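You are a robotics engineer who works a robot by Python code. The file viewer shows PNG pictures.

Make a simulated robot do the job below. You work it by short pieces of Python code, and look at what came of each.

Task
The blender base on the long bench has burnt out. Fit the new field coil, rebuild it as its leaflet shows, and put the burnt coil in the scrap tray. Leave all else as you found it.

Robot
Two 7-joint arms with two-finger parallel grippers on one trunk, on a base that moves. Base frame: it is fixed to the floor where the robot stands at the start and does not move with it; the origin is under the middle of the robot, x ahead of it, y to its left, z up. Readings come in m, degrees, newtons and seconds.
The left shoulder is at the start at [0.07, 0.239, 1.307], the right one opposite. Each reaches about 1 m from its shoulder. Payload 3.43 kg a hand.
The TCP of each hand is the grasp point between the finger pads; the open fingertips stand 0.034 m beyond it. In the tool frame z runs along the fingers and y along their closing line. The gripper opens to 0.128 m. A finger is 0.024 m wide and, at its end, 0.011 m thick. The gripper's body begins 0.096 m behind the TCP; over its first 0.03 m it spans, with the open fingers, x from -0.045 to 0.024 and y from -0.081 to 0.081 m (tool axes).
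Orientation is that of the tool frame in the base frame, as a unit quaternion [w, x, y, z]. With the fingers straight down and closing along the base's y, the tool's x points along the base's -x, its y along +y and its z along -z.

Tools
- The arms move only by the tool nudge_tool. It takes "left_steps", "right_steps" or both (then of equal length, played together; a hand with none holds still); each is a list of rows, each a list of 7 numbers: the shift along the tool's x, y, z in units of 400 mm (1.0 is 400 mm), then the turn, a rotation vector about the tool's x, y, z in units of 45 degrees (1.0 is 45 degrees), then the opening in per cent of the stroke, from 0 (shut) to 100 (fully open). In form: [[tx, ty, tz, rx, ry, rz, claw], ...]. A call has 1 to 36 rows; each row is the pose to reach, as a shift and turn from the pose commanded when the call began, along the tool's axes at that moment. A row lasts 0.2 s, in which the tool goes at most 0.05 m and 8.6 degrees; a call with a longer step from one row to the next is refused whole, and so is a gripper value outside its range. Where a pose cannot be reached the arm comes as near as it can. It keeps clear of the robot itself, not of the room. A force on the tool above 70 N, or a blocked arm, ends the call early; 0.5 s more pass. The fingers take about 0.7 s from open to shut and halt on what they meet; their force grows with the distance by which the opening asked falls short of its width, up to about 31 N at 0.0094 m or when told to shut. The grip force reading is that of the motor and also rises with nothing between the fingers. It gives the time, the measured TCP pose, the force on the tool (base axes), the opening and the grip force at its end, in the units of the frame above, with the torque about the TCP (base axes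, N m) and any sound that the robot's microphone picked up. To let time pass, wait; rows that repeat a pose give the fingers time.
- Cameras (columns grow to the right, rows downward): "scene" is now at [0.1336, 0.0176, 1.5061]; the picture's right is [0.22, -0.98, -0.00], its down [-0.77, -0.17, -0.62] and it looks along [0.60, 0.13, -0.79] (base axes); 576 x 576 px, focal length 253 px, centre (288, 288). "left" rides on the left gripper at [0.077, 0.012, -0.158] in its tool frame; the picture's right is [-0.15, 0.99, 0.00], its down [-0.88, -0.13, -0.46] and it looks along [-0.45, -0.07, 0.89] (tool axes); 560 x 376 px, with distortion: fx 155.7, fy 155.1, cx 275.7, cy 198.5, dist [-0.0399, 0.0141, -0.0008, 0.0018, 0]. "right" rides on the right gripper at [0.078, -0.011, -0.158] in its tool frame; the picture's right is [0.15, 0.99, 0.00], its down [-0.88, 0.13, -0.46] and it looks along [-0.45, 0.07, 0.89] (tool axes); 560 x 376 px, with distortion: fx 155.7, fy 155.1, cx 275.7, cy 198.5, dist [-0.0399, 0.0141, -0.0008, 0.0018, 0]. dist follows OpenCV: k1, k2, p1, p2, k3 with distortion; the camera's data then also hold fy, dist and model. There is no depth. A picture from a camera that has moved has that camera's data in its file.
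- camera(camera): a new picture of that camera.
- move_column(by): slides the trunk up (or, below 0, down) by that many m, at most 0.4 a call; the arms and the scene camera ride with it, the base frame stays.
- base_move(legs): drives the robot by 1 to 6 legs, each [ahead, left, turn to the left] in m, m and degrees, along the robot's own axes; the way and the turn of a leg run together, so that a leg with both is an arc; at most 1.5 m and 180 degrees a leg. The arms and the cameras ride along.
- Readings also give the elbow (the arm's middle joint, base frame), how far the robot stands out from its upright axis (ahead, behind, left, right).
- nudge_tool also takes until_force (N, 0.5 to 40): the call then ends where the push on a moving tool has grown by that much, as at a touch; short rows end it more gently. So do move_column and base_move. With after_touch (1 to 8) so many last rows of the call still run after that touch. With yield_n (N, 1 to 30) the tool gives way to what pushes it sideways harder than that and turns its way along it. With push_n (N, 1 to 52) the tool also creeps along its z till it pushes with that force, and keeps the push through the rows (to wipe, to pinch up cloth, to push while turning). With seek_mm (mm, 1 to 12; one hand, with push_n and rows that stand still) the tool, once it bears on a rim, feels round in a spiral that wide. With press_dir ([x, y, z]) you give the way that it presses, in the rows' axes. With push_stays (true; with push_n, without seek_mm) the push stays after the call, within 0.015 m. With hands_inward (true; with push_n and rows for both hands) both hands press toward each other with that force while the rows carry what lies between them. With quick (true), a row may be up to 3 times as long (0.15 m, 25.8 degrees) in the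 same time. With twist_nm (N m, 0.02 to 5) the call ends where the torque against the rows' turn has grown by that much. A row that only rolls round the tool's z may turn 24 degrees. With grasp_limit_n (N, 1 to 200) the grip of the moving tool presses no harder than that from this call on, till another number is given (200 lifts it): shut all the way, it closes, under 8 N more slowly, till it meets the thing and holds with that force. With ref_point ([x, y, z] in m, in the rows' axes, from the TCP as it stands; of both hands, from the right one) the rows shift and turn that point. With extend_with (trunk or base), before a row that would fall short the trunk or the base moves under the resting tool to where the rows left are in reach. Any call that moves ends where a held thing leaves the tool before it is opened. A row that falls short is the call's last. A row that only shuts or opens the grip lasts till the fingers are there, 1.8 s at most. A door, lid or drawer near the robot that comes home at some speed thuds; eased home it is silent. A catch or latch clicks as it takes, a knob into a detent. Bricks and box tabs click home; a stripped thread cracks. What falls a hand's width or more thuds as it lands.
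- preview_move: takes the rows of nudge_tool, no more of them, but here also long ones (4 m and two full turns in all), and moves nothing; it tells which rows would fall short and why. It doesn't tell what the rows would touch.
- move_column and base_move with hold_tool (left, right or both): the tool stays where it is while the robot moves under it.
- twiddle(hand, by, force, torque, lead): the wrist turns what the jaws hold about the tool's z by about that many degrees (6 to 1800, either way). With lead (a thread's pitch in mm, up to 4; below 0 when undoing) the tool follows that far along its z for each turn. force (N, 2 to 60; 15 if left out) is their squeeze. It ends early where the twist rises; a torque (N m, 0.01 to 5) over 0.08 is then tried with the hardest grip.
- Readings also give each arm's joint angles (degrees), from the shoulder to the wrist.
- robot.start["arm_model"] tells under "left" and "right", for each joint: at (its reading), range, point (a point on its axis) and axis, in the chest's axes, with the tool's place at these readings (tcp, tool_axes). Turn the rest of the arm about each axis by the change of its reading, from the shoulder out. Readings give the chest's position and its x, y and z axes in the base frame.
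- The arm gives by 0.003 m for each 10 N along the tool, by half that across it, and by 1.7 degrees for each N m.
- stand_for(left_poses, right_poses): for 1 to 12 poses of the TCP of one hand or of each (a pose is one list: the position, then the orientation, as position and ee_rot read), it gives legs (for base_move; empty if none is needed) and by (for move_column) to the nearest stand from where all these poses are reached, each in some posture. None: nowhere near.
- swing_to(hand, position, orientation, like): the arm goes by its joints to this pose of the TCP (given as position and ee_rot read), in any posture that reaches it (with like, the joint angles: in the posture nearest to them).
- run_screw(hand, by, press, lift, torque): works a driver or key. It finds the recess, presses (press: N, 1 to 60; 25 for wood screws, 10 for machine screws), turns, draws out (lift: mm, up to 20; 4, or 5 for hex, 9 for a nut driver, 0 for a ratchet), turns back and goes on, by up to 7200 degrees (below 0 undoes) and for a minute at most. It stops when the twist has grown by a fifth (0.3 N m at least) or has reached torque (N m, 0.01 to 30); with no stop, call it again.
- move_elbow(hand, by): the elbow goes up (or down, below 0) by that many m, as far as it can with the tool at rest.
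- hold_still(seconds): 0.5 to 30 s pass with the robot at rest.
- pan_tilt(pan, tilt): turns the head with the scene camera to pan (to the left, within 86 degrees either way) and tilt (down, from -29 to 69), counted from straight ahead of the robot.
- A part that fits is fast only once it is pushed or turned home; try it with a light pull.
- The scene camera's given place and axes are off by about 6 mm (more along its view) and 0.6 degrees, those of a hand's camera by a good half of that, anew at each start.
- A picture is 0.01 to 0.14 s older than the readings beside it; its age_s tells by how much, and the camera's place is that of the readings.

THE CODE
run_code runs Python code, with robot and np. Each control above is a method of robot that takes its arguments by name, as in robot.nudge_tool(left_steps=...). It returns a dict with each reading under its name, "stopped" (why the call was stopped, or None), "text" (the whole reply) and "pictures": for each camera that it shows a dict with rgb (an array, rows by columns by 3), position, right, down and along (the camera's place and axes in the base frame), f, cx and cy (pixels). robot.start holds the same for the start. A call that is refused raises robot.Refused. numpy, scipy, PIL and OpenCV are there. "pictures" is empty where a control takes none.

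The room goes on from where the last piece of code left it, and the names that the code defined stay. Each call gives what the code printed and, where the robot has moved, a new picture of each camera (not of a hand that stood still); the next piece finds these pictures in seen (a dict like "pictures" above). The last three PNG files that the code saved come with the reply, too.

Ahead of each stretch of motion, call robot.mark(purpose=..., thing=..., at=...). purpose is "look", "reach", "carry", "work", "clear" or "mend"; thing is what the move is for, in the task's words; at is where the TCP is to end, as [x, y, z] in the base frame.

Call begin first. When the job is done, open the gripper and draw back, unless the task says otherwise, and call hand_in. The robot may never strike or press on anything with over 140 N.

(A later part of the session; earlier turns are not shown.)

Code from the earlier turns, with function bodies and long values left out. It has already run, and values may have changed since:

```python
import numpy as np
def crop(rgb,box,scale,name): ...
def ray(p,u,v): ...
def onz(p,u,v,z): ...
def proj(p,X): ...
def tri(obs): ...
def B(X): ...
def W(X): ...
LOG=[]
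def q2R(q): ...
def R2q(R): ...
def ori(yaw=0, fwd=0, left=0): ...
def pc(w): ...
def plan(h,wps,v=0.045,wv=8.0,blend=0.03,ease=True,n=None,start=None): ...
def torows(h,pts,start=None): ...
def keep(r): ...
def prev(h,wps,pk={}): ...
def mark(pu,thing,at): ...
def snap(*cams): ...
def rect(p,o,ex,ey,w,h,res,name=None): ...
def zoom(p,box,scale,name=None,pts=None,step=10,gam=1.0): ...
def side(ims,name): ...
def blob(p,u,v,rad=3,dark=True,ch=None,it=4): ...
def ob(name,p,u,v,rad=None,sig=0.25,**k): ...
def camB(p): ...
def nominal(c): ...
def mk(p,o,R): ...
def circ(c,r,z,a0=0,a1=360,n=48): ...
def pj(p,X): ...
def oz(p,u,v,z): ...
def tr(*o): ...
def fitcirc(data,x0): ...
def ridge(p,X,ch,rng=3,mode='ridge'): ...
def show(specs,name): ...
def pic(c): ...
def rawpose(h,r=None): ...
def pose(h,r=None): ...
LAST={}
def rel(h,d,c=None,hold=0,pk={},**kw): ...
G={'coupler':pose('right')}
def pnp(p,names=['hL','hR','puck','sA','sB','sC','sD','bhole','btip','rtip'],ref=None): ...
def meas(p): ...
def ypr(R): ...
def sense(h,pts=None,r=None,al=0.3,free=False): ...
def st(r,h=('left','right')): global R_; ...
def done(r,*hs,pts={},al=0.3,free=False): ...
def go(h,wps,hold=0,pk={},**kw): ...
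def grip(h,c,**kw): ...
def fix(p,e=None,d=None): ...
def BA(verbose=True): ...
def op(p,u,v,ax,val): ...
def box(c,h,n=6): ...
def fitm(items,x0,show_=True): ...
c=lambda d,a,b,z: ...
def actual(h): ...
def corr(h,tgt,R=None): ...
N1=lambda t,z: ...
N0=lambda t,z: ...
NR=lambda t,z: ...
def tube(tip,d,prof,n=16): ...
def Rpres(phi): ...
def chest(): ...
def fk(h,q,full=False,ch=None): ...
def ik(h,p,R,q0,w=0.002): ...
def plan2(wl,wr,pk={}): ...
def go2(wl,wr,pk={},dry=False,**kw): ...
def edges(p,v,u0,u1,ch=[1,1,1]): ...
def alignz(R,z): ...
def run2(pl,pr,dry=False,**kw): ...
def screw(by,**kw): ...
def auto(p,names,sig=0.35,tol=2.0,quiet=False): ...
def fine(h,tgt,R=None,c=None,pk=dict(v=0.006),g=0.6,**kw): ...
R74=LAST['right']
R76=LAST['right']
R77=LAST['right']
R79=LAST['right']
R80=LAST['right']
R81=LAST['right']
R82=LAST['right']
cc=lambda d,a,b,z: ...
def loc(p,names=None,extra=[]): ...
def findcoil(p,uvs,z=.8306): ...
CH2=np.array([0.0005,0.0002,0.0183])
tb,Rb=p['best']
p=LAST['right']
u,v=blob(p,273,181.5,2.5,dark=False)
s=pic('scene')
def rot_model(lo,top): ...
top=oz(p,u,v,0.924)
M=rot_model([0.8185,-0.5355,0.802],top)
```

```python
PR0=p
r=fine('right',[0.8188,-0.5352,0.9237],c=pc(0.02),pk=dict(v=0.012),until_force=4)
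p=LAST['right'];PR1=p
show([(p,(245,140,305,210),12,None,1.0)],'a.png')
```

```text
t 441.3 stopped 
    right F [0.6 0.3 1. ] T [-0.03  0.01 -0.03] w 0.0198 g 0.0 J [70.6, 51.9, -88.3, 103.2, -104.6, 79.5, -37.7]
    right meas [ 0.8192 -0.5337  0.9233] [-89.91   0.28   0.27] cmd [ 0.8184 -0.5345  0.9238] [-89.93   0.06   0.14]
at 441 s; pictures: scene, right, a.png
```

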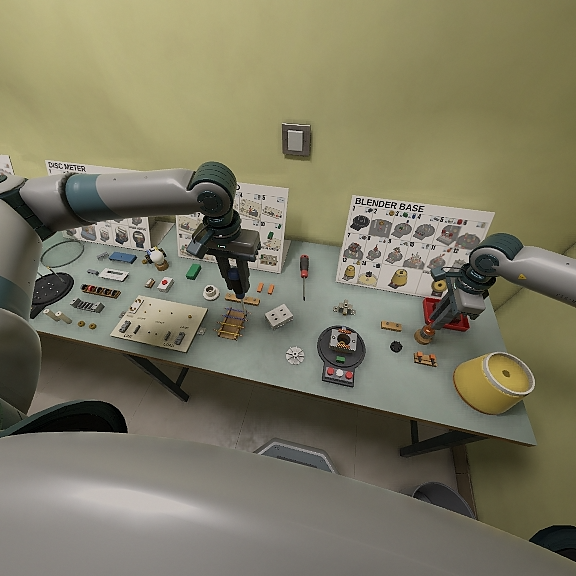

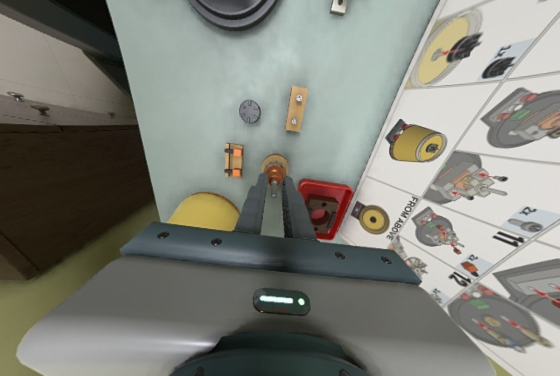

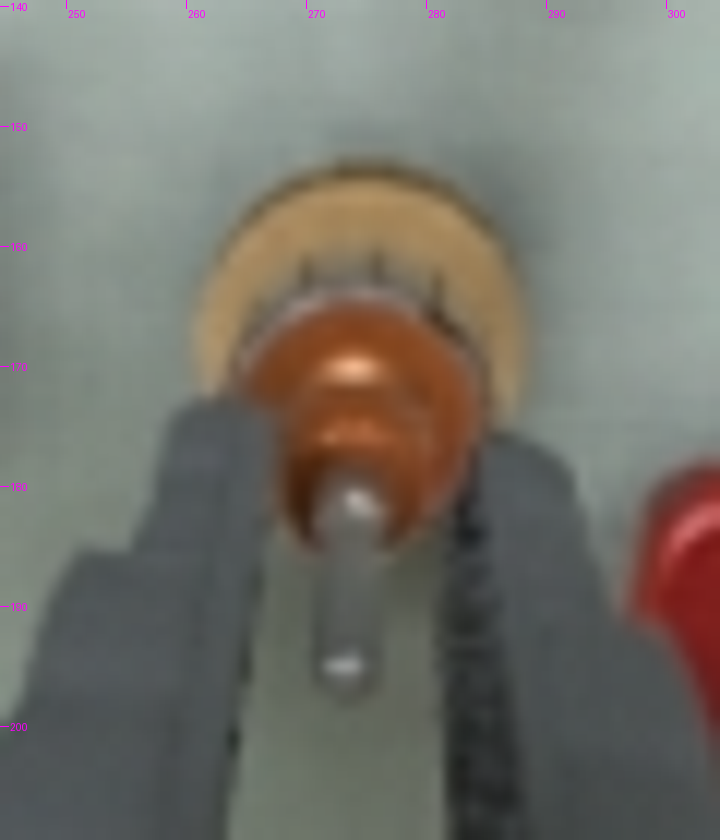

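```python
r=grip('right',0)
p=LAST['right'];PR2=p
idx=[(i,round(x['clock'],1),x['right_gripper_width'],B(np.array(x['right_position'])).round(4) if 'right_position' in x else None,list(x['pictures'])) for i,x in enumerate(LOG) if 0.003<x.get('right_gripper_width',0)<0.0075]
for i in idx: print(i)
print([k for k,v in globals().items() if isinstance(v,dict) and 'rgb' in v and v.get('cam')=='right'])
show([(p,(245,140,305,210),12,None,1.0)],'a.png')
```

```text
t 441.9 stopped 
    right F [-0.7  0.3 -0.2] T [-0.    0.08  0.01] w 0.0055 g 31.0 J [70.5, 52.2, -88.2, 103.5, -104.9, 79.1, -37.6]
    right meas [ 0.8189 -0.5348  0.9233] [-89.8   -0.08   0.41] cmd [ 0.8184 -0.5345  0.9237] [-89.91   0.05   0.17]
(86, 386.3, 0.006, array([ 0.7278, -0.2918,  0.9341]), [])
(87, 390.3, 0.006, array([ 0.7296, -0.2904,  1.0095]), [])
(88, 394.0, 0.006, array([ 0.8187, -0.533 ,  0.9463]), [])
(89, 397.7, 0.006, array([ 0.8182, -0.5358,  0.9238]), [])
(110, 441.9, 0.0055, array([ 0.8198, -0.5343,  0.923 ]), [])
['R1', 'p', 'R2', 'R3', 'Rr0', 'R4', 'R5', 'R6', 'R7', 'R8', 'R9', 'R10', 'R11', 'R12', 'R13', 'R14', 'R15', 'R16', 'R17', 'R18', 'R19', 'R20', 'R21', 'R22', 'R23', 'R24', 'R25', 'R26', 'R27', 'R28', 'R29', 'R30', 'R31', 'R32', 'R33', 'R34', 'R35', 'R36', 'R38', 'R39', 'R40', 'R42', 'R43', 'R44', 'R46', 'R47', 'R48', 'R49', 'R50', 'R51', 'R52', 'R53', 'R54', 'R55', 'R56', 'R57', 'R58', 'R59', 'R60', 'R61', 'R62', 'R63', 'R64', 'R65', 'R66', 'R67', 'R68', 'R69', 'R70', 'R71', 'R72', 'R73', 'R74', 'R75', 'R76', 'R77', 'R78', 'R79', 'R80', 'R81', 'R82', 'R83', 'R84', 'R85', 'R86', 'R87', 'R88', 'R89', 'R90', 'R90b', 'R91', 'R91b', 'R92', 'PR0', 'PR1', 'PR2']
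at 442 s; pictures: scene, right, a.png
```

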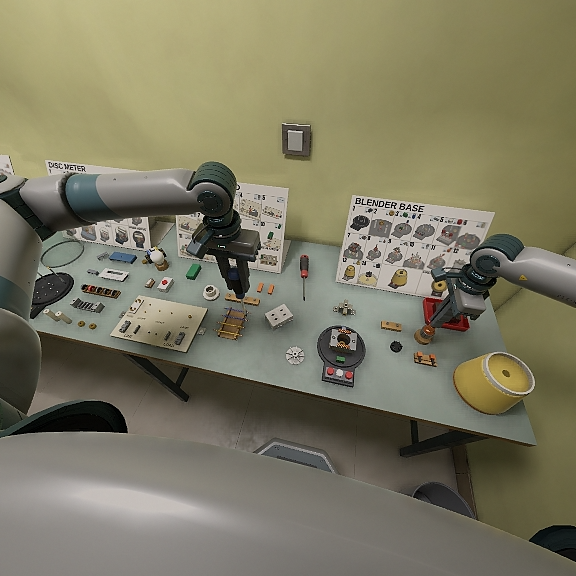

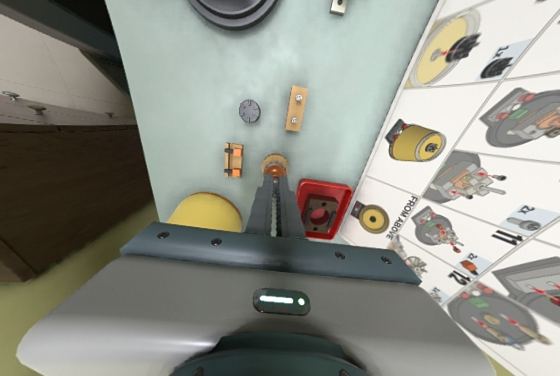

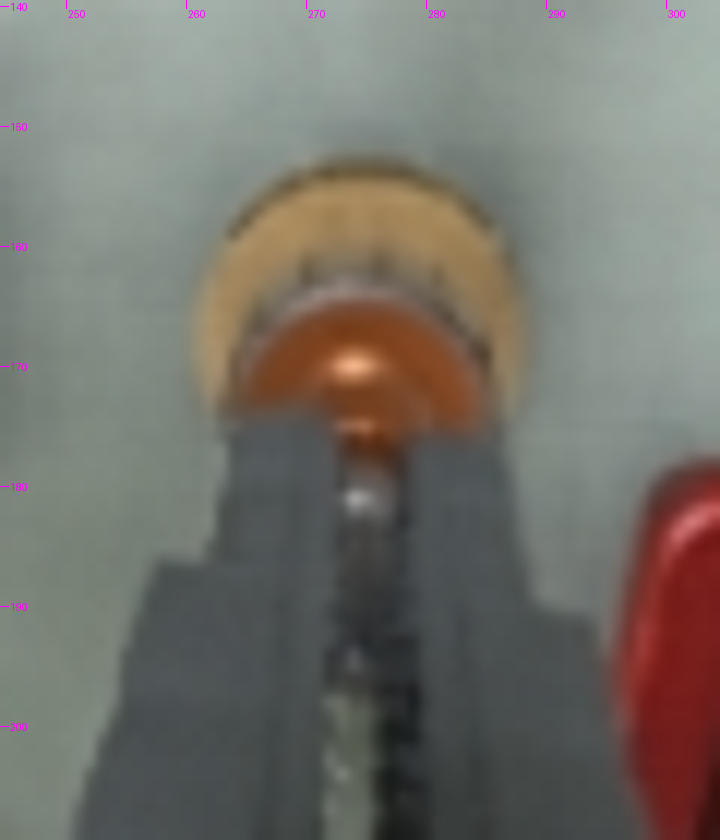

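```python
for k in ['R%d'%i for i in range(74,93)]:
    if k in globals():
        q=globals()[k];t_,R_q=q.get('best') or meas(q);print(k,t_,ypr(R_q))
```

```text
R74 [ 0.7288 -0.2908  0.966 ] [-90.12   0.29  -0.21]
R75 [ 0.8656 -0.2908  0.8611] [-90.14  -0.14  -0.02]
R76 [ 0.8661 -0.2894  0.8494] [-90.16   0.02  -0.16]
R77 [ 0.8657 -0.2897  0.8489] [-90.05   0.02   0.22]
R78 [ 0.7284 -0.2926  0.9447] [-90.12   0.22   0.28]
R79 [ 0.7282 -0.2911  0.9344] [-90.13  -0.04   0.37]
R80 [ 0.73   -0.2904  1.0091] [-90.14  -0.     0.28]
R81 [ 0.8196 -0.5333  0.9455] [-90.09   0.11  -0.04]
R82 [ 0.8184 -0.5355  0.9233] [-90.15   0.11   0.12]
R83 [ 0.8185 -0.5359  0.9236] [-90.12   0.06   0.21]
R84 [ 0.7294 -0.2889  0.8892] [-89.71  -0.15  -0.3 ]
R85 [ 0.7286 -0.2922  0.8799] [-89.69   0.15  -0.13]
R86 [ 0.7298 -0.2919  0.9165] [-89.73   0.17  -0.25]
R87 [ 0.9153 -0.6118  0.8657] [-90.12  -0.01  -0.08]
R88 [ 0.9156 -0.6129  0.8555] [-90.1    0.02  -0.08]
R89 [ 0.9165 -0.6137  0.8549] [-90.13   0.05  -0.08]
R90 [ 0.6722 -0.4507  0.8649] [-101.23    0.19    0.  ]
R91 [ 0.65   -0.5248  0.8713] [-73.92   0.19   0.22]
R92 [ 0.646  -0.5347  0.8771] [-72.14  -0.05   0.36]
at 442 s; pictures: none, as the robot has not moved
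```

```python
def inhand(p,X):
    t_,R_q=p.get('best') or meas(p);return t_+R_q.apply(np.array(X))
t79,R79r=R79['best'] if 'best' in R79 else meas(R79)
# rotor axis in hand at first grip
top79=R79r.inv().apply(np.array([0.7288,-0.2908,0.935])-t79);lo79=R79r.inv().apply(np.array([0.7288,-0.2908,0.8125])-t79);print(top79,lo79)
bx=(258,155,292,203)
show([(q,bx,11,None,0.8) for q in (R79,R81,PR2)],'a.png')
for q in (R79,R80,R81,R82,PR1,PR2):
    print(np.round(blob(q,274,170,2.5,dark=False,ch=[.3,.4,.3]),2),np.round(blob(q,274.5,181,2.2,dark=False),2))
```

```text
[ 0.0003  0.0006 -0.0006] [-0.0005  0.0005  0.1219]
[274.22 169.19] [275.05 179.39]
[274.4  169.17] [274.73 180.33]
[274.11 169.16] [274.2  180.22]
[274.13 169.19] [274.24 180.31]
[273.95 170.27] [274.46 181.57]
[274.02 169.99] [274.51 181.22]
at 442 s; pictures: a.png
```

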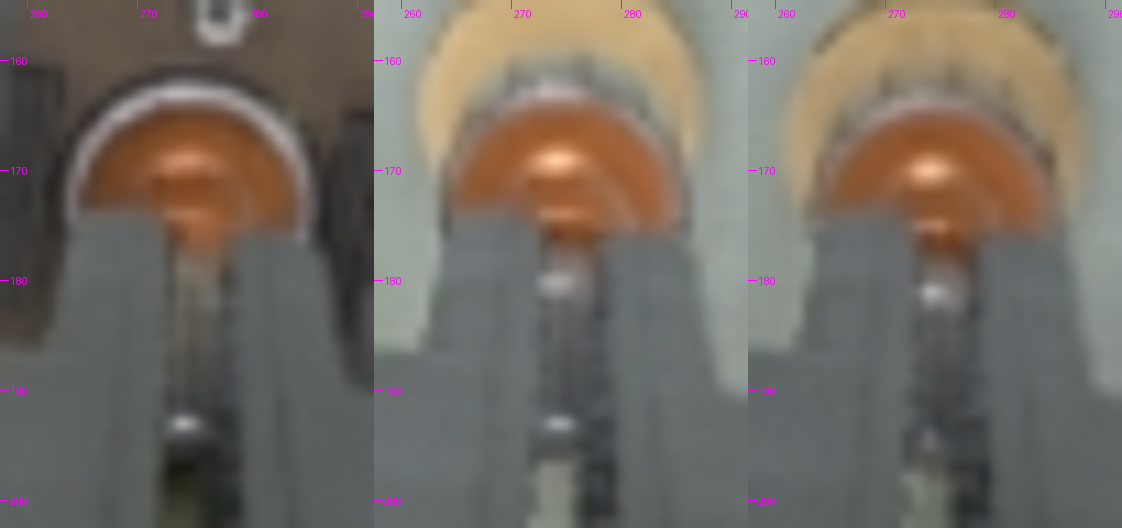

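```python
LO=np.array([-0.0018,0.0004,0.1219])
Rr=ori(-90.1,0,0.25)
hov=np.array([0.7288,-0.2908,0.862])-Rr.apply(LO);print(hov)
mark('carry','rotor',[hov[0],hov[1],0.9344])
c=pose('right')[0]
r=go('right',[(c+[0,0,0.035],None,None),(c+[-0.004,0.015,0.085],None,None),((0.735,-0.31,1.018),Rr,None),((hov[0],hov[1],1.008),Rr,None),(hov,Rr,None)],pk=dict(v=0.03,blend=0.015))
p=LAST['right'];PR3=p;loc(p,['wb','fanhub','sA','sB','sC','sD','cap'])
print('low end',inhand(p,LO))
print(np.round(blob(p,274,170,2.5,dark=False,ch=[.3,.4,.3]),2),np.round(blob(p,274.5,181,2.2,dark=False),2))
s=pic('scene')
show([(p,(240,125,310,205),9,None,1.0),(s,(315,295,375,365),10,None,1.0)],'a.png')
```

```text
[ 0.7284 -0.2895  0.9839]
t 445.2 stopped 
    right F [-0.3  0.1 -3.8] T [-0.01  0.01  0.  ] w 0.0055 g 31.1 J [74.3, 27.5, -88.9, 118.7, -105.5, 90.9, 0.8]
    right meas [ 0.7285 -0.2897  0.9829] [-89.91  -0.09   0.28] cmd [ 0.7284 -0.2896  0.9836] [-90.04  -0.03   0.26]
    wb(-0.1,0.0) fanhub(0.1,-0.1) sA(0.3,-0.1) sB(0.2,-0.1) sC(0.2,-0.0) sD(0.2,-0.1) cap(0.1,-0.3)
   loc [ 0.7283 -0.2899  0.983 ] [-89.89  -0.09   0.28] n 7 rms px 0.11
low end [ 0.7289 -0.2911  0.8611]
[274.33 170.11] [274.67 181.34]
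at 445 s; pictures: scene, right, a.png
```

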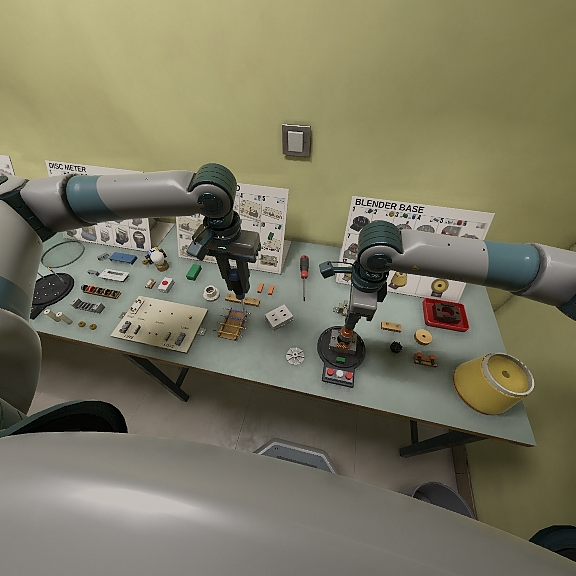

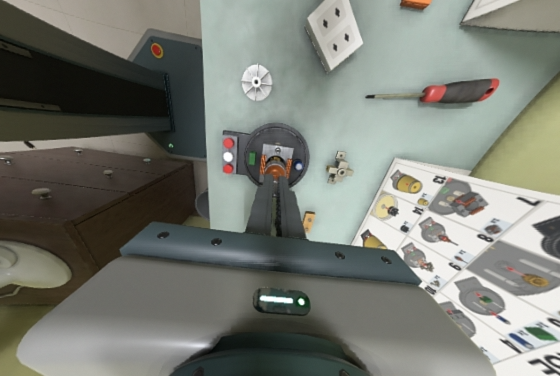

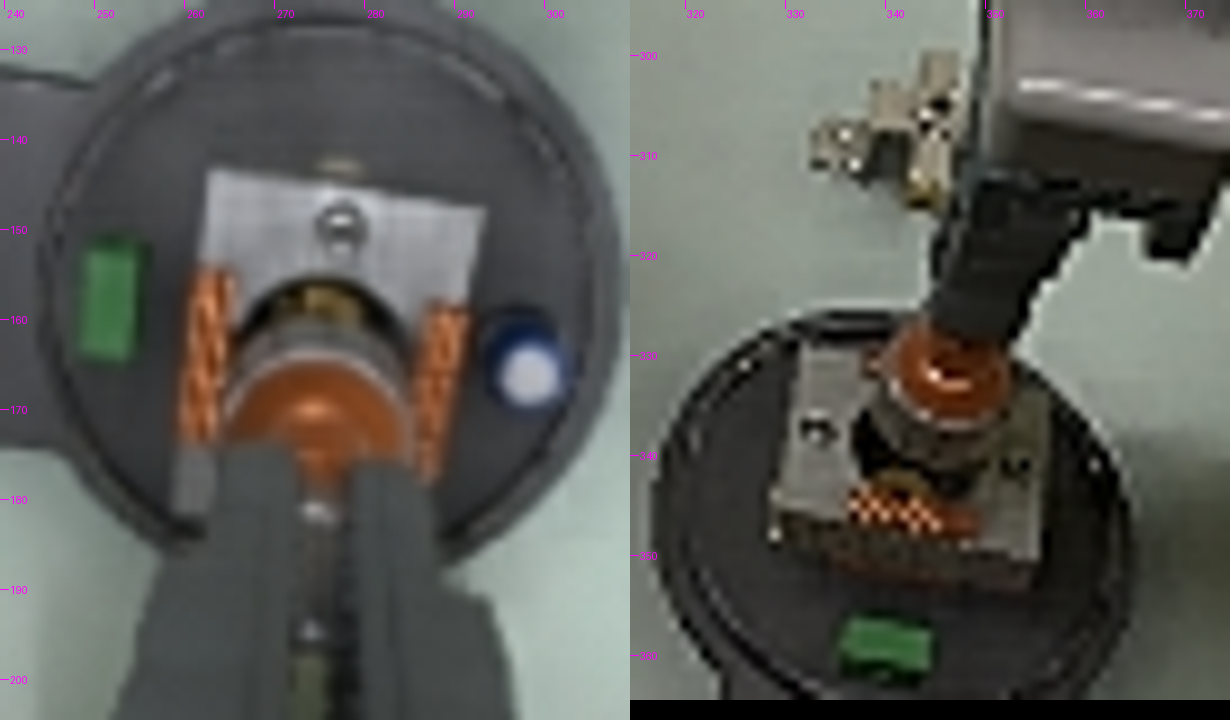

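```python
r=rel('right',[0,0.0001,-0.052],pk=dict(v=0.003,ease=False),until_force=3)
p=LAST['right'];PR4=p;loc(p,['wb','fanhub','sA','sB','sC','sD','cap'])
print('low end',inhand(p,LO))
print(np.round(blob(p,274,170,2.5,dark=False,ch=[.3,.4,.3]),2),np.round(blob(p,274.5,181,2.2,dark=False),2))
show([(p,(240,125,310,205),8,None,1.0),(R79,(240,125,310,205),8,None,1.0)],'a.png')
```

```text
t 449.6 stopped stopped in row 18 (right hand): the force on the tool changed by as much as was asked; the
    right F [-0.2 -1.3 -2.3] T [-0.09  0.02 -0.01] w 0.0055 g 30.6 J [70.2, 27.0, -91.4, 115.7, -110.6, 88.2, -0.4]
    right meas [ 0.7287 -0.2892  0.9341] [-90.31   0.02   0.13] cmd [ 0.7285 -0.2894  0.9341] [-90.12  -0.01   0.22]
    wb(-0.3,0.5) fanhub(-0.2,0.6) sA(-0.1,0.5) sB(-0.2,0.4) cap(-0.2,-0.1)
   loc [ 0.7288 -0.2888  0.934 ] [-90.31   0.01   0.13] n 5 rms px 0.18
low end [ 0.7292 -0.2903  0.8121]
[274.15 169.96] [274.82 181.37]
at 450 s; pictures: scene, right, a.png
```

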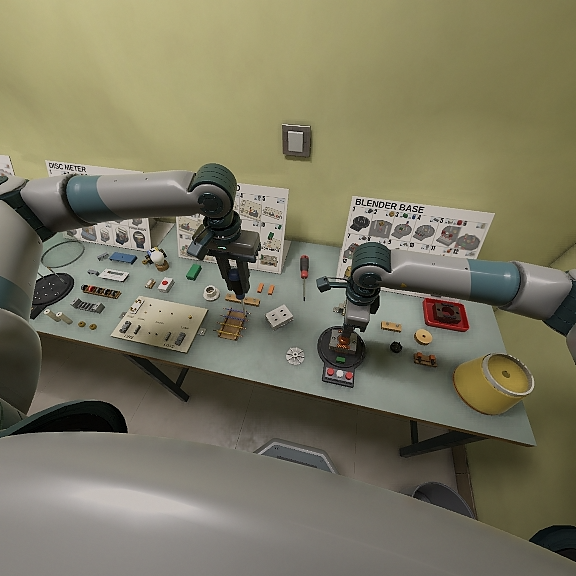

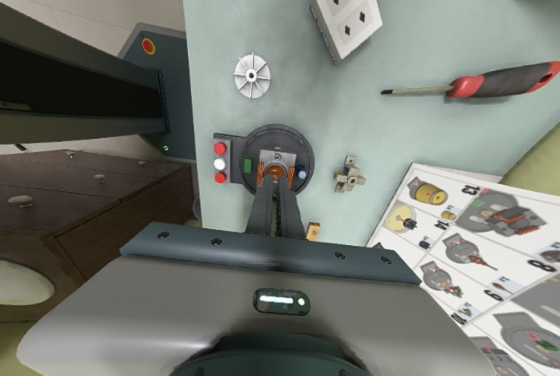

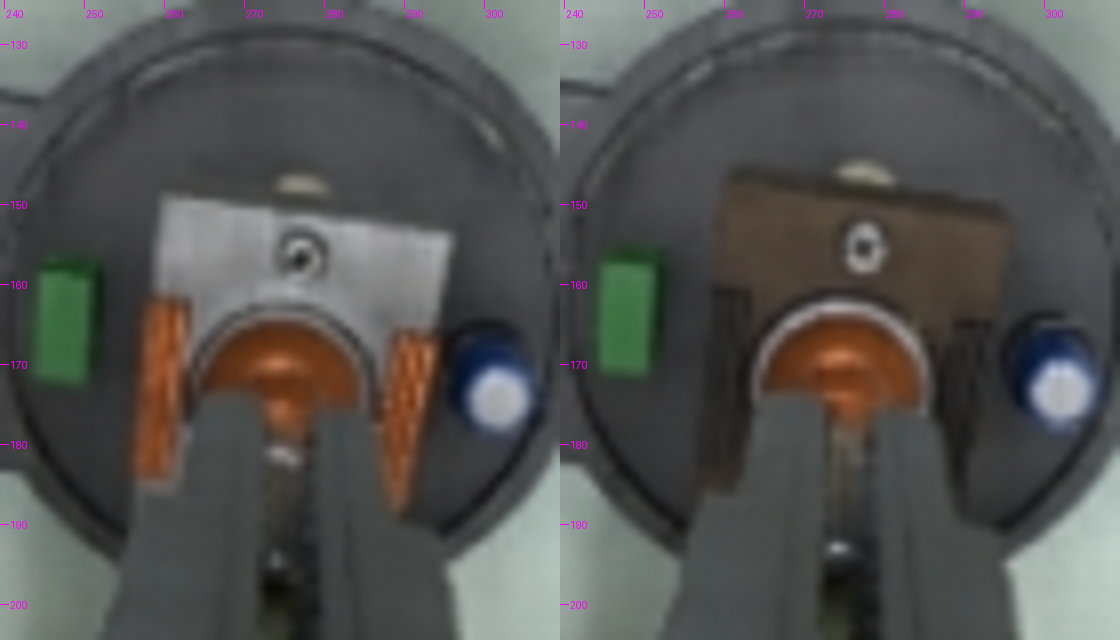

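```python
mark('clear','rotor',[0.7287,-0.2892,0.975])
r=grip('right',pc(0.018))
mark('reach','bracket',[0.8661,-0.2894,0.8494])
r=go('right',[((0.7287,-0.2893,0.982),None,pc(0.03)),((0.80,-0.2895,0.985),ori(-90.1),pc(0.066)),((0.8655,-0.2896,0.93),ori(-90.1),pc(0.066)),((0.8657,-0.2896,0.885),ori(-90.1),pc(0.066))],pk=dict(v=0.035,blend=0.012))
p=LAST['right'];PB0=p;loc(p,['wb','fanhub','sA','sB','sC','sD','cap'])
show([(p,(150,120,330,230),5,None,1.0)],'a.png')
show([(p,(235,140,315,220),7,None,1.0),(R77,(235,140,315,220),7,None,1.0)],'b.png')
```

```text
t 450.8 stopped 
    right F [-0.2 -0.6  0. ] T [0.02 0.02 0.01] w 0.0176 g 0.1 J [70.2, 27.0, -91.4, 115.8, -110.6, 88.2, -0.3]
    right meas [ 0.7288 -0.2888  0.9343] [-90.3    0.08   0.08] cmd [ 0.7285 -0.2893  0.9341] [-90.14  -0.     0.21]
t 453.2 stopped 
    right F [-0.3 -0.1 -0.7] T [-0.02 -0.01 -0.02] w 0.0657 g 0.1 J [69.4, 21.1, -90.2, 86.5, -108.9, 81.2, -22.7]
    right meas [ 0.8638 -0.2901  0.8839] [-90.26   0.05   0.08] cmd [ 0.8651 -0.2897  0.8847] [-90.15   0.02   0.03]
    wb(0.8,0.1) fanhub(1.1,0.7) cap(0.4,-0.7)
   loc [ 0.8636 -0.2901  0.8849] [-90.28   0.07   0.1 ] n 3 rms px 0.23
at 453 s; pictures: scene, right, a.png, b.png
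```

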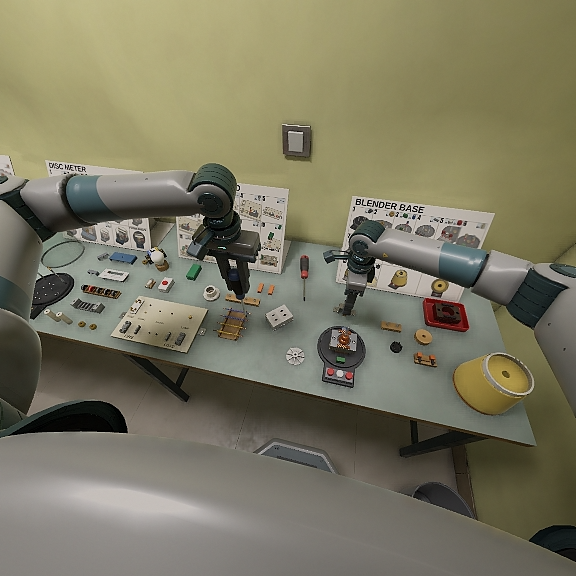

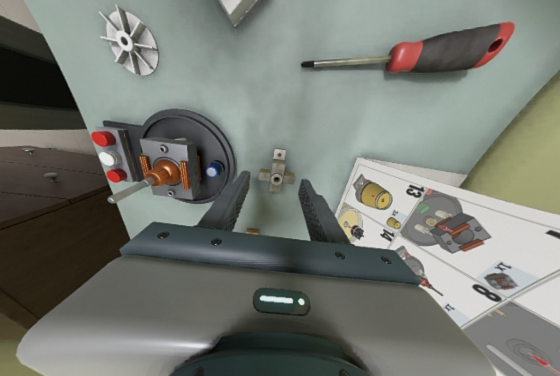

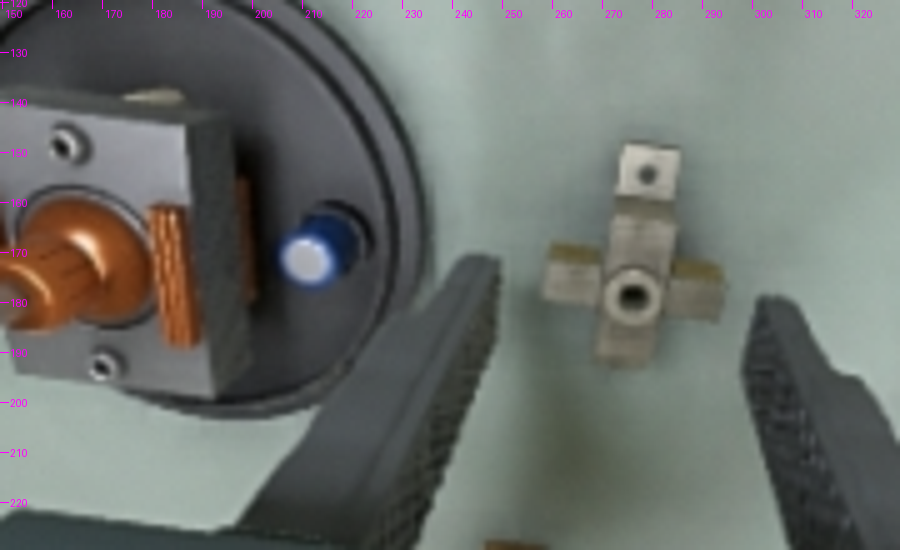

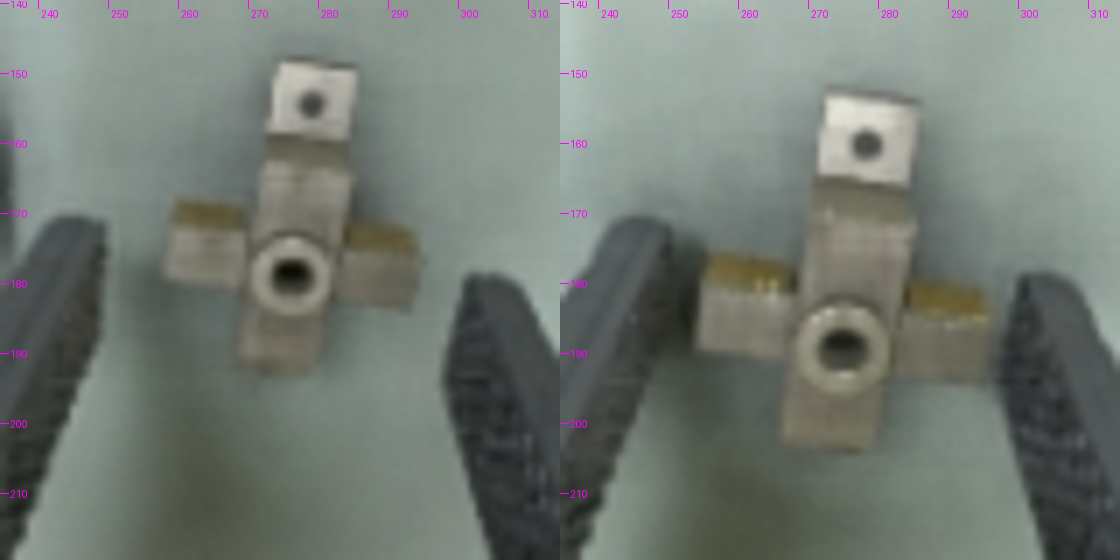

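```python
ub=blob(p,276.2,178.5,4);print(ub,oz(p,*ub,0.839),oz(p,*blob(p,279,154.3,3),0.803))
ub=blob(R77,275,189.4,4.5);print(ub,oz(R77,*ub,0.839),oz(R77,*blob(R77,278.3,160,3.5),0.803))
r=fine('right',[0.8659,-0.2896,0.8492],c=pc(0.064),pk=dict(v=0.01),until_force=4)
p=LAST['right'];PB1=p;loc(p,['wb','fanhub','cap'])
show([(p,(235,140,315,220),7,None,1.0),(R77,(235,140,315,220),7,None,1.0)],'b.png')
```

```text
(276.2412526580321, 178.89812487918036) [ 0.8658 -0.2886  0.839 ] [ 0.8663 -0.2621  0.803 ]
(275.03139387348193, 189.27714337502266) [ 0.8665 -0.2882  0.839 ] [ 0.8669 -0.2619  0.803 ]
t 455.2 stopped 
    right F [-0.1 -0.2 -0.4] T [0.01 0.02 0.03] w 0.0645 g 0.1 J [67.1, 19.9, -91.3, 82.7, -110.6, 78.5, -24.5]
    right meas [ 0.8666 -0.2903  0.85  ] [-90.27   0.15  -0.06] cmd [ 0.8667 -0.2896  0.8494] [-90.19   0.06  -0.  ]
    wb(0.4,-0.0) fanhub(0.5,0.2) cap(0.4,-0.7)
   loc [ 0.8665 -0.2906  0.8505] [-90.3    0.15  -0.06] n 3 rms px 0.2
at 455 s; pictures: scene, right, b.png
```

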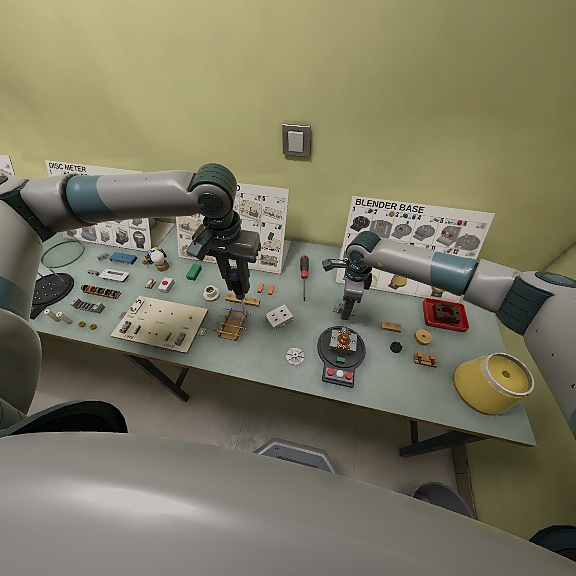

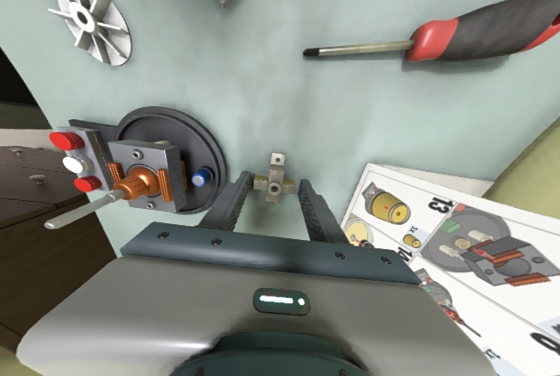

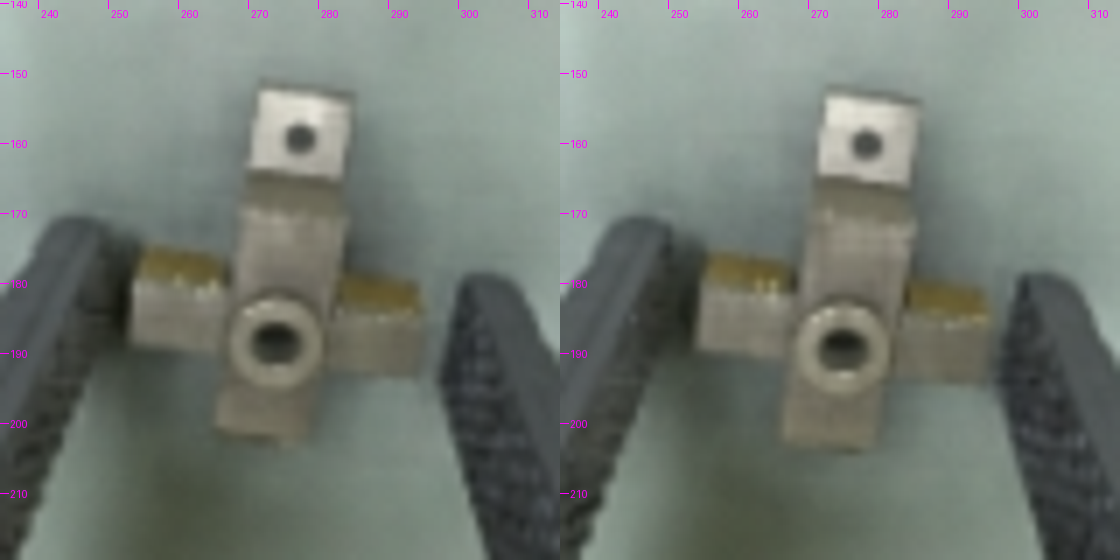

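```python
r=grip('right',0)
p=LAST['right'];PB2=p;loc(p,['wb','fanhub','cap'])
show([(p,(245,145,305,210),8,None,1.0),(R76,(245,145,305,210),8,None,1.0)],'b.png')
s=pic('scene');SB=s
ax=lambda z:[0.7288,-0.2908,z]
M=np.vstack([circ(ax(0),0.003,0.935,n=12),circ(ax(0),0.003,0.90,n=12)])
show([(PB0,(100,175,150,210),8,[M],1.0),(PB2,(38,190,118,238),7,[M],1.0),(s,(335,318,360,350),10,[M],1.0)],'a.png')
```

```text
t 455.9 stopped 
    right F [0.3 0.  0.5] T [-0.04  0.   -0.01] w 0.0519 g 31.0 J [67.0, 20.0, -91.3, 82.9, -111.0, 78.4, -24.3]
    right meas [ 0.8665 -0.2903  0.8494] [-90.32  -0.2   -0.1 ] cmd [ 0.8667 -0.2897  0.8494] [-90.2    0.03  -0.01]
    wb(0.9,-0.4) fanhubX cap(0.3,-0.8)
   loc [ 0.8664 -0.2908  0.8501] [-90.32  -0.18  -0.1 ] n 2 rms px 0.14
at 456 s; pictures: scene, right, b.png, a.png
```

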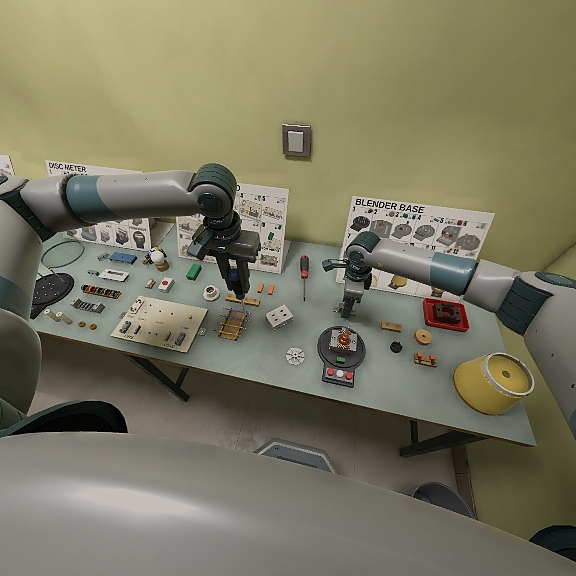

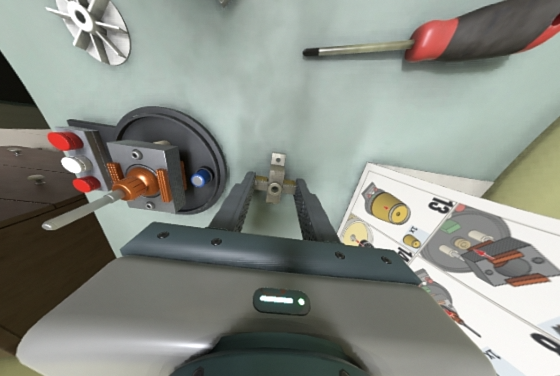

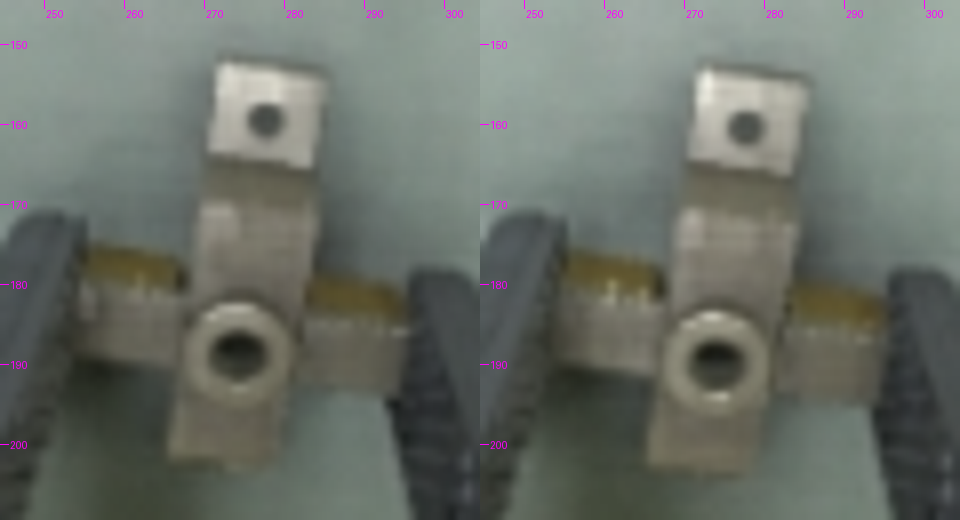

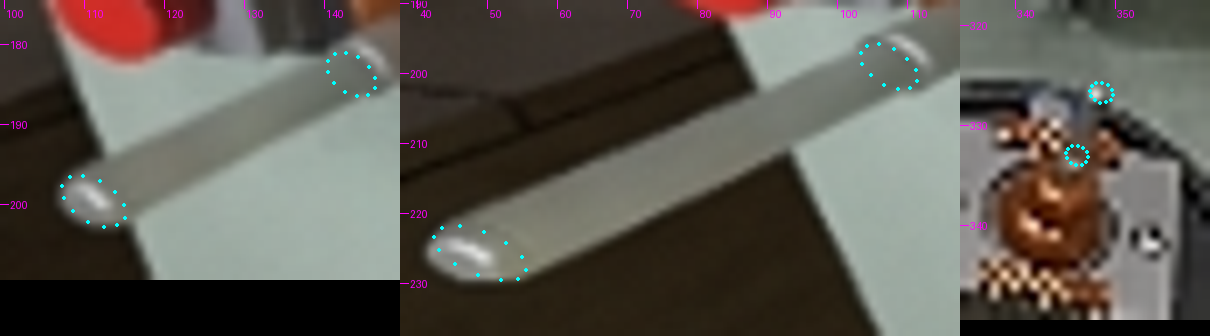

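```python
BX=np.array([0.0003,0.0004,0.025])
Rb_=ori(-90.1)
hov=np.array([0.7288,-0.2908,0.9665-0.025])-Rb_.apply(BX);print(hov)
mark('carry','bracket',[hov[0],hov[1],0.909])
c=pose('right')[0]
r=go('right',[(c+[0,0,0.05],None,None),((0.825,-0.2905,0.975),Rb_,None),((0.775,-0.291,1.003),Rb_,None),((hov[0],hov[1],1.000),Rb_,None),(hov,Rb_,None)],pk=dict(v=0.03,blend=0.012))
p=LAST['right'];PB3=p;loc(p,['wb','fanhub','sA','sB','sC','sD','cap'])
print('bore',inhand(p,BX))
show([(p,(245,140,305,210),8,None,1.0),(R74,(245,140,305,210),8,None,1.0)],'b.png')
```

```text
[ 0.7284 -0.2911  0.9665]
t 458.9 stopped 
    right F [-1.1  0.7 -0.7] T [-0.02 -0.01  0.03] w 0.0519 g 31.1 J [73.0, 27.5, -89.5, 117.8, -107.0, 90.5, 0.0]
    right meas [ 0.7298 -0.2918  0.9672] [-89.74   0.04  -0.08] cmd [ 0.7288 -0.2913  0.9667] [-89.99   0.01  -0.02]
    wb(0.2,0.1) fanhub(0.2,-0.1) sA(0.5,-0.6) sB(0.5,-0.6) sD(0.5,-0.5) cap(0.5,-0.5)
   loc [ 0.7293 -0.2923  0.9671] [-89.76   0.05  -0.09] n 6 rms px 0.15
bore [ 0.7297 -0.2921  0.9421]
at 459 s; pictures: scene, right, b.png
```

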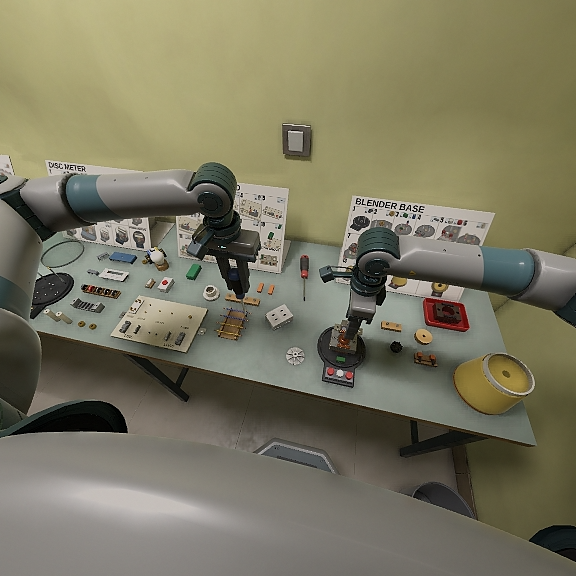

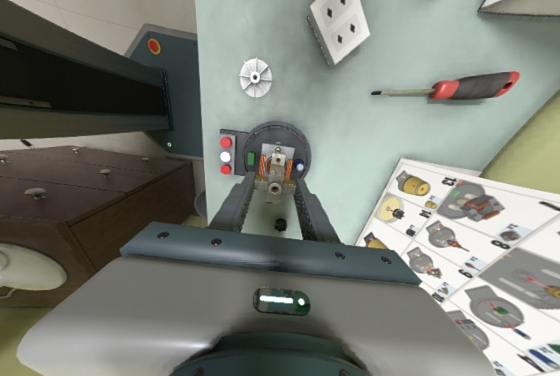

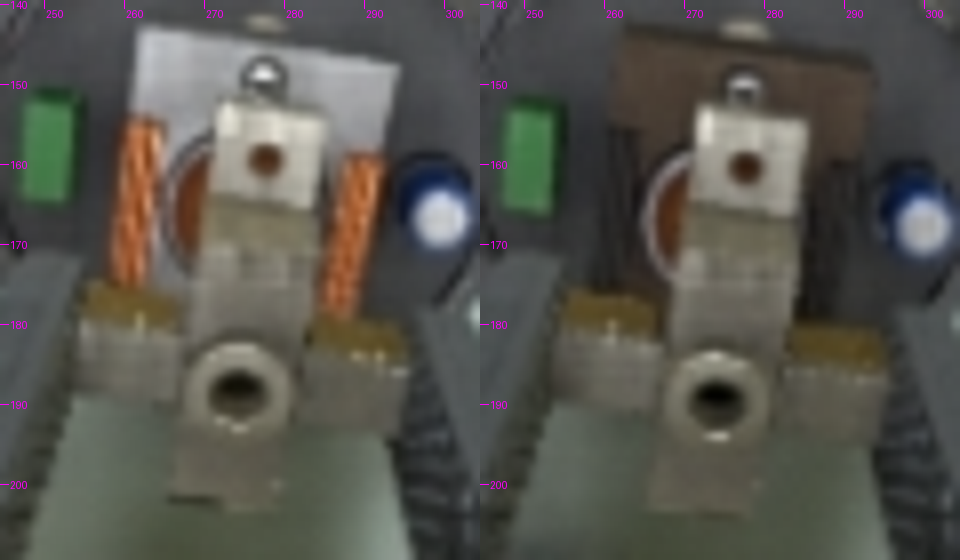

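```python
r=rel('right',[-0.0005,0.0009,-0.0035],pk=dict(n=3,ease=False),until_force=3)
p=LAST['right'];PB4=p;loc(p,['wb','fanhub','sA','sB','sC','sD','cap'])
print('bore',inhand(p,BX))
```

```text
t 459.9 stopped 
    right F [ 0.3  0.2 -0.5] T [ 0.03  0.01 -0.01] w 0.0519 g 31.0 J [72.7, 27.2, -89.7, 117.6, -107.4, 90.4, 0.2]
    right meas [ 0.7287 -0.2893  0.9637] [-89.74   0.02  -0.12] cmd [ 0.7284 -0.2901  0.9634] [-89.92   0.01  -0.05]
    wb(-0.0,-0.2) fanhub(-0.1,-0.3) sA(-0.0,-0.6) sB(-0.1,-0.7) sD(-0.0,-0.5) cap(0.2,-0.8)
   loc [ 0.7288 -0.2899  0.964 ] [-89.77   0.02  -0.13] n 6 rms px 0.16
bore [ 0.7292 -0.2897  0.939 ]
at 460 s; pictures: scene, right
```

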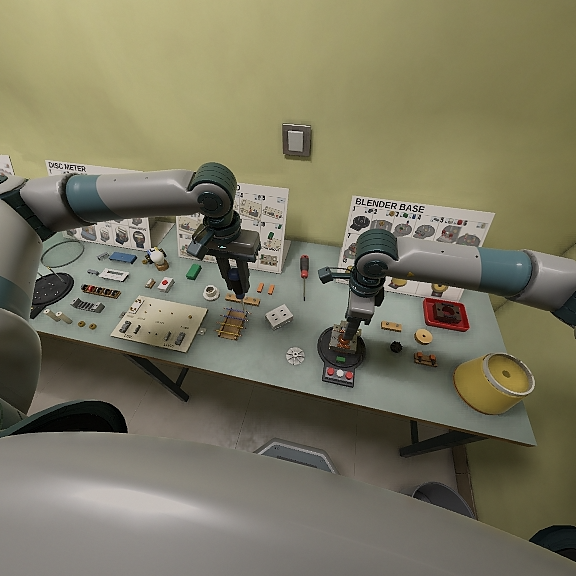

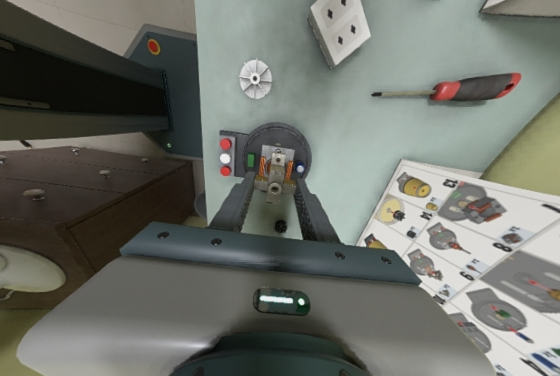

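```python
c=pose('right')[0]
r=go('right',[(c+[0,-0.0007,-0.0015],None,None),(c+[0,-0.0008,-0.045],None,None)],pk=dict(v=0.002,ease=False,blend=0.0005),until_force=3)
p=LAST['right'];PB5=p;loc(p,['wb','fanhub','sA','sB','sC','sD','cap'])
print('bore',inhand(p,BX))
show([(p,(245,140,305,210),12,None,1.0)],'b.png')
```

```text
t 465.2 stopped stopped in row 23 (right hand): the force on the tool changed by as much as was asked; the
    right F [-0.6 -0.4 -0.1] T [-0.01  0.01  0.01] w 0.0519 g 31.5 J [69.1, 27.1, -91.9, 115.0, -111.9, 87.7, -1.4]
    right meas [ 0.729  -0.2912  0.9208] [-89.73   0.03  -0.09] cmd [ 0.7286 -0.291   0.9208] [-89.86   0.02  -0.06]
    wb(-0.0,0.3) fanhub(-0.0,0.4) sB(-0.0,0.1) cap(0.0,-0.3)
   loc [ 0.7289 -0.2911  0.9209] [-89.75   0.04  -0.09] n 4 rms px 0.18
bore [ 0.7293 -0.2909  0.8959]
at 465 s; pictures: scene, right, b.png
```

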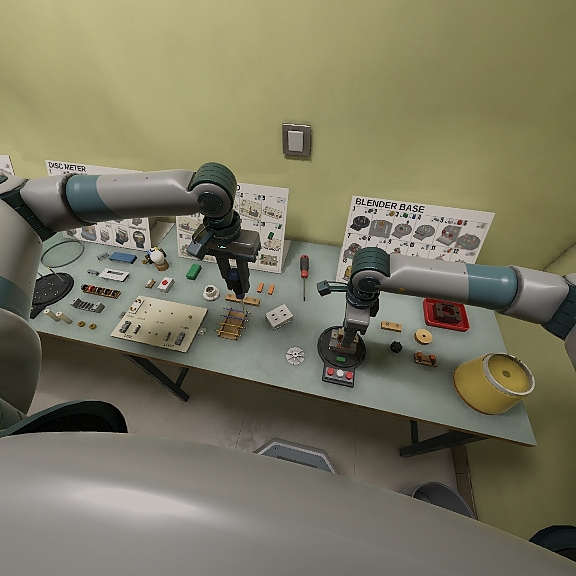

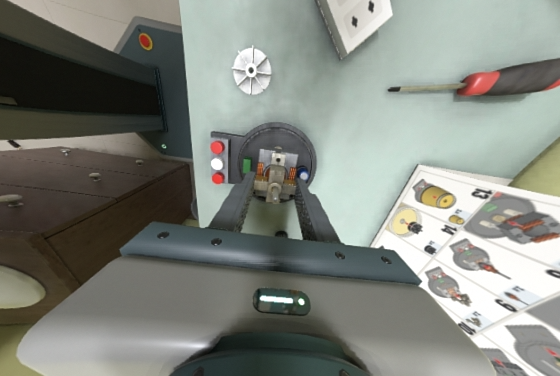

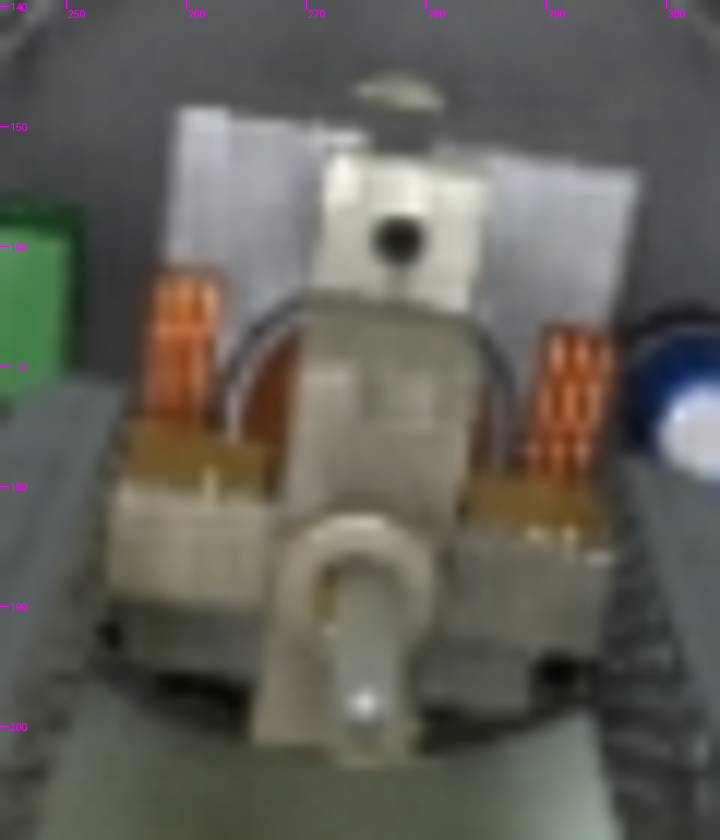

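```python
mark('work','bracket',[0.7286,-0.291,0.909])
c=pose('right')[0]
r=go('right',[(c+[0.0009,0,0],None,None),(c+[0.0002,0,0],None,None)],pk=dict(n=8,ease=False,blend=0.0001),hold=3,push_n=4)
p=LAST['right'];PB6=p;loc(p,['wb','fanhub','sA','sB','sC','sD','cap'])
print('bore',inhand(p,BX))
show([(p,(245,140,305,210),12,None,1.0)],'b.png')
```

```text
t 467.6 stopped 
    right F [ 1.  -0.4  4.3] T [-0.02 -0.02  0.03] w 0.0519 g 31.8 J [69.1, 27.1, -91.9, 115.0, -112.0, 87.7, -1.4]
    right meas [ 0.7286 -0.291   0.9207] [-89.72  -0.01  -0.07] cmd [ 0.7286 -0.291   0.9207] [-89.72  -0.01  -0.07]
    wb(0.1,0.3) fanhub(-0.0,0.4) sB(-0.1,0.0) cap(0.0,-0.5)
   loc [ 0.7285 -0.291   0.921 ] [-89.75  -0.    -0.08] n 4 rms px 0.22
bore [ 0.7289 -0.2908  0.896 ]
at 468 s; pictures: scene, b.png
```

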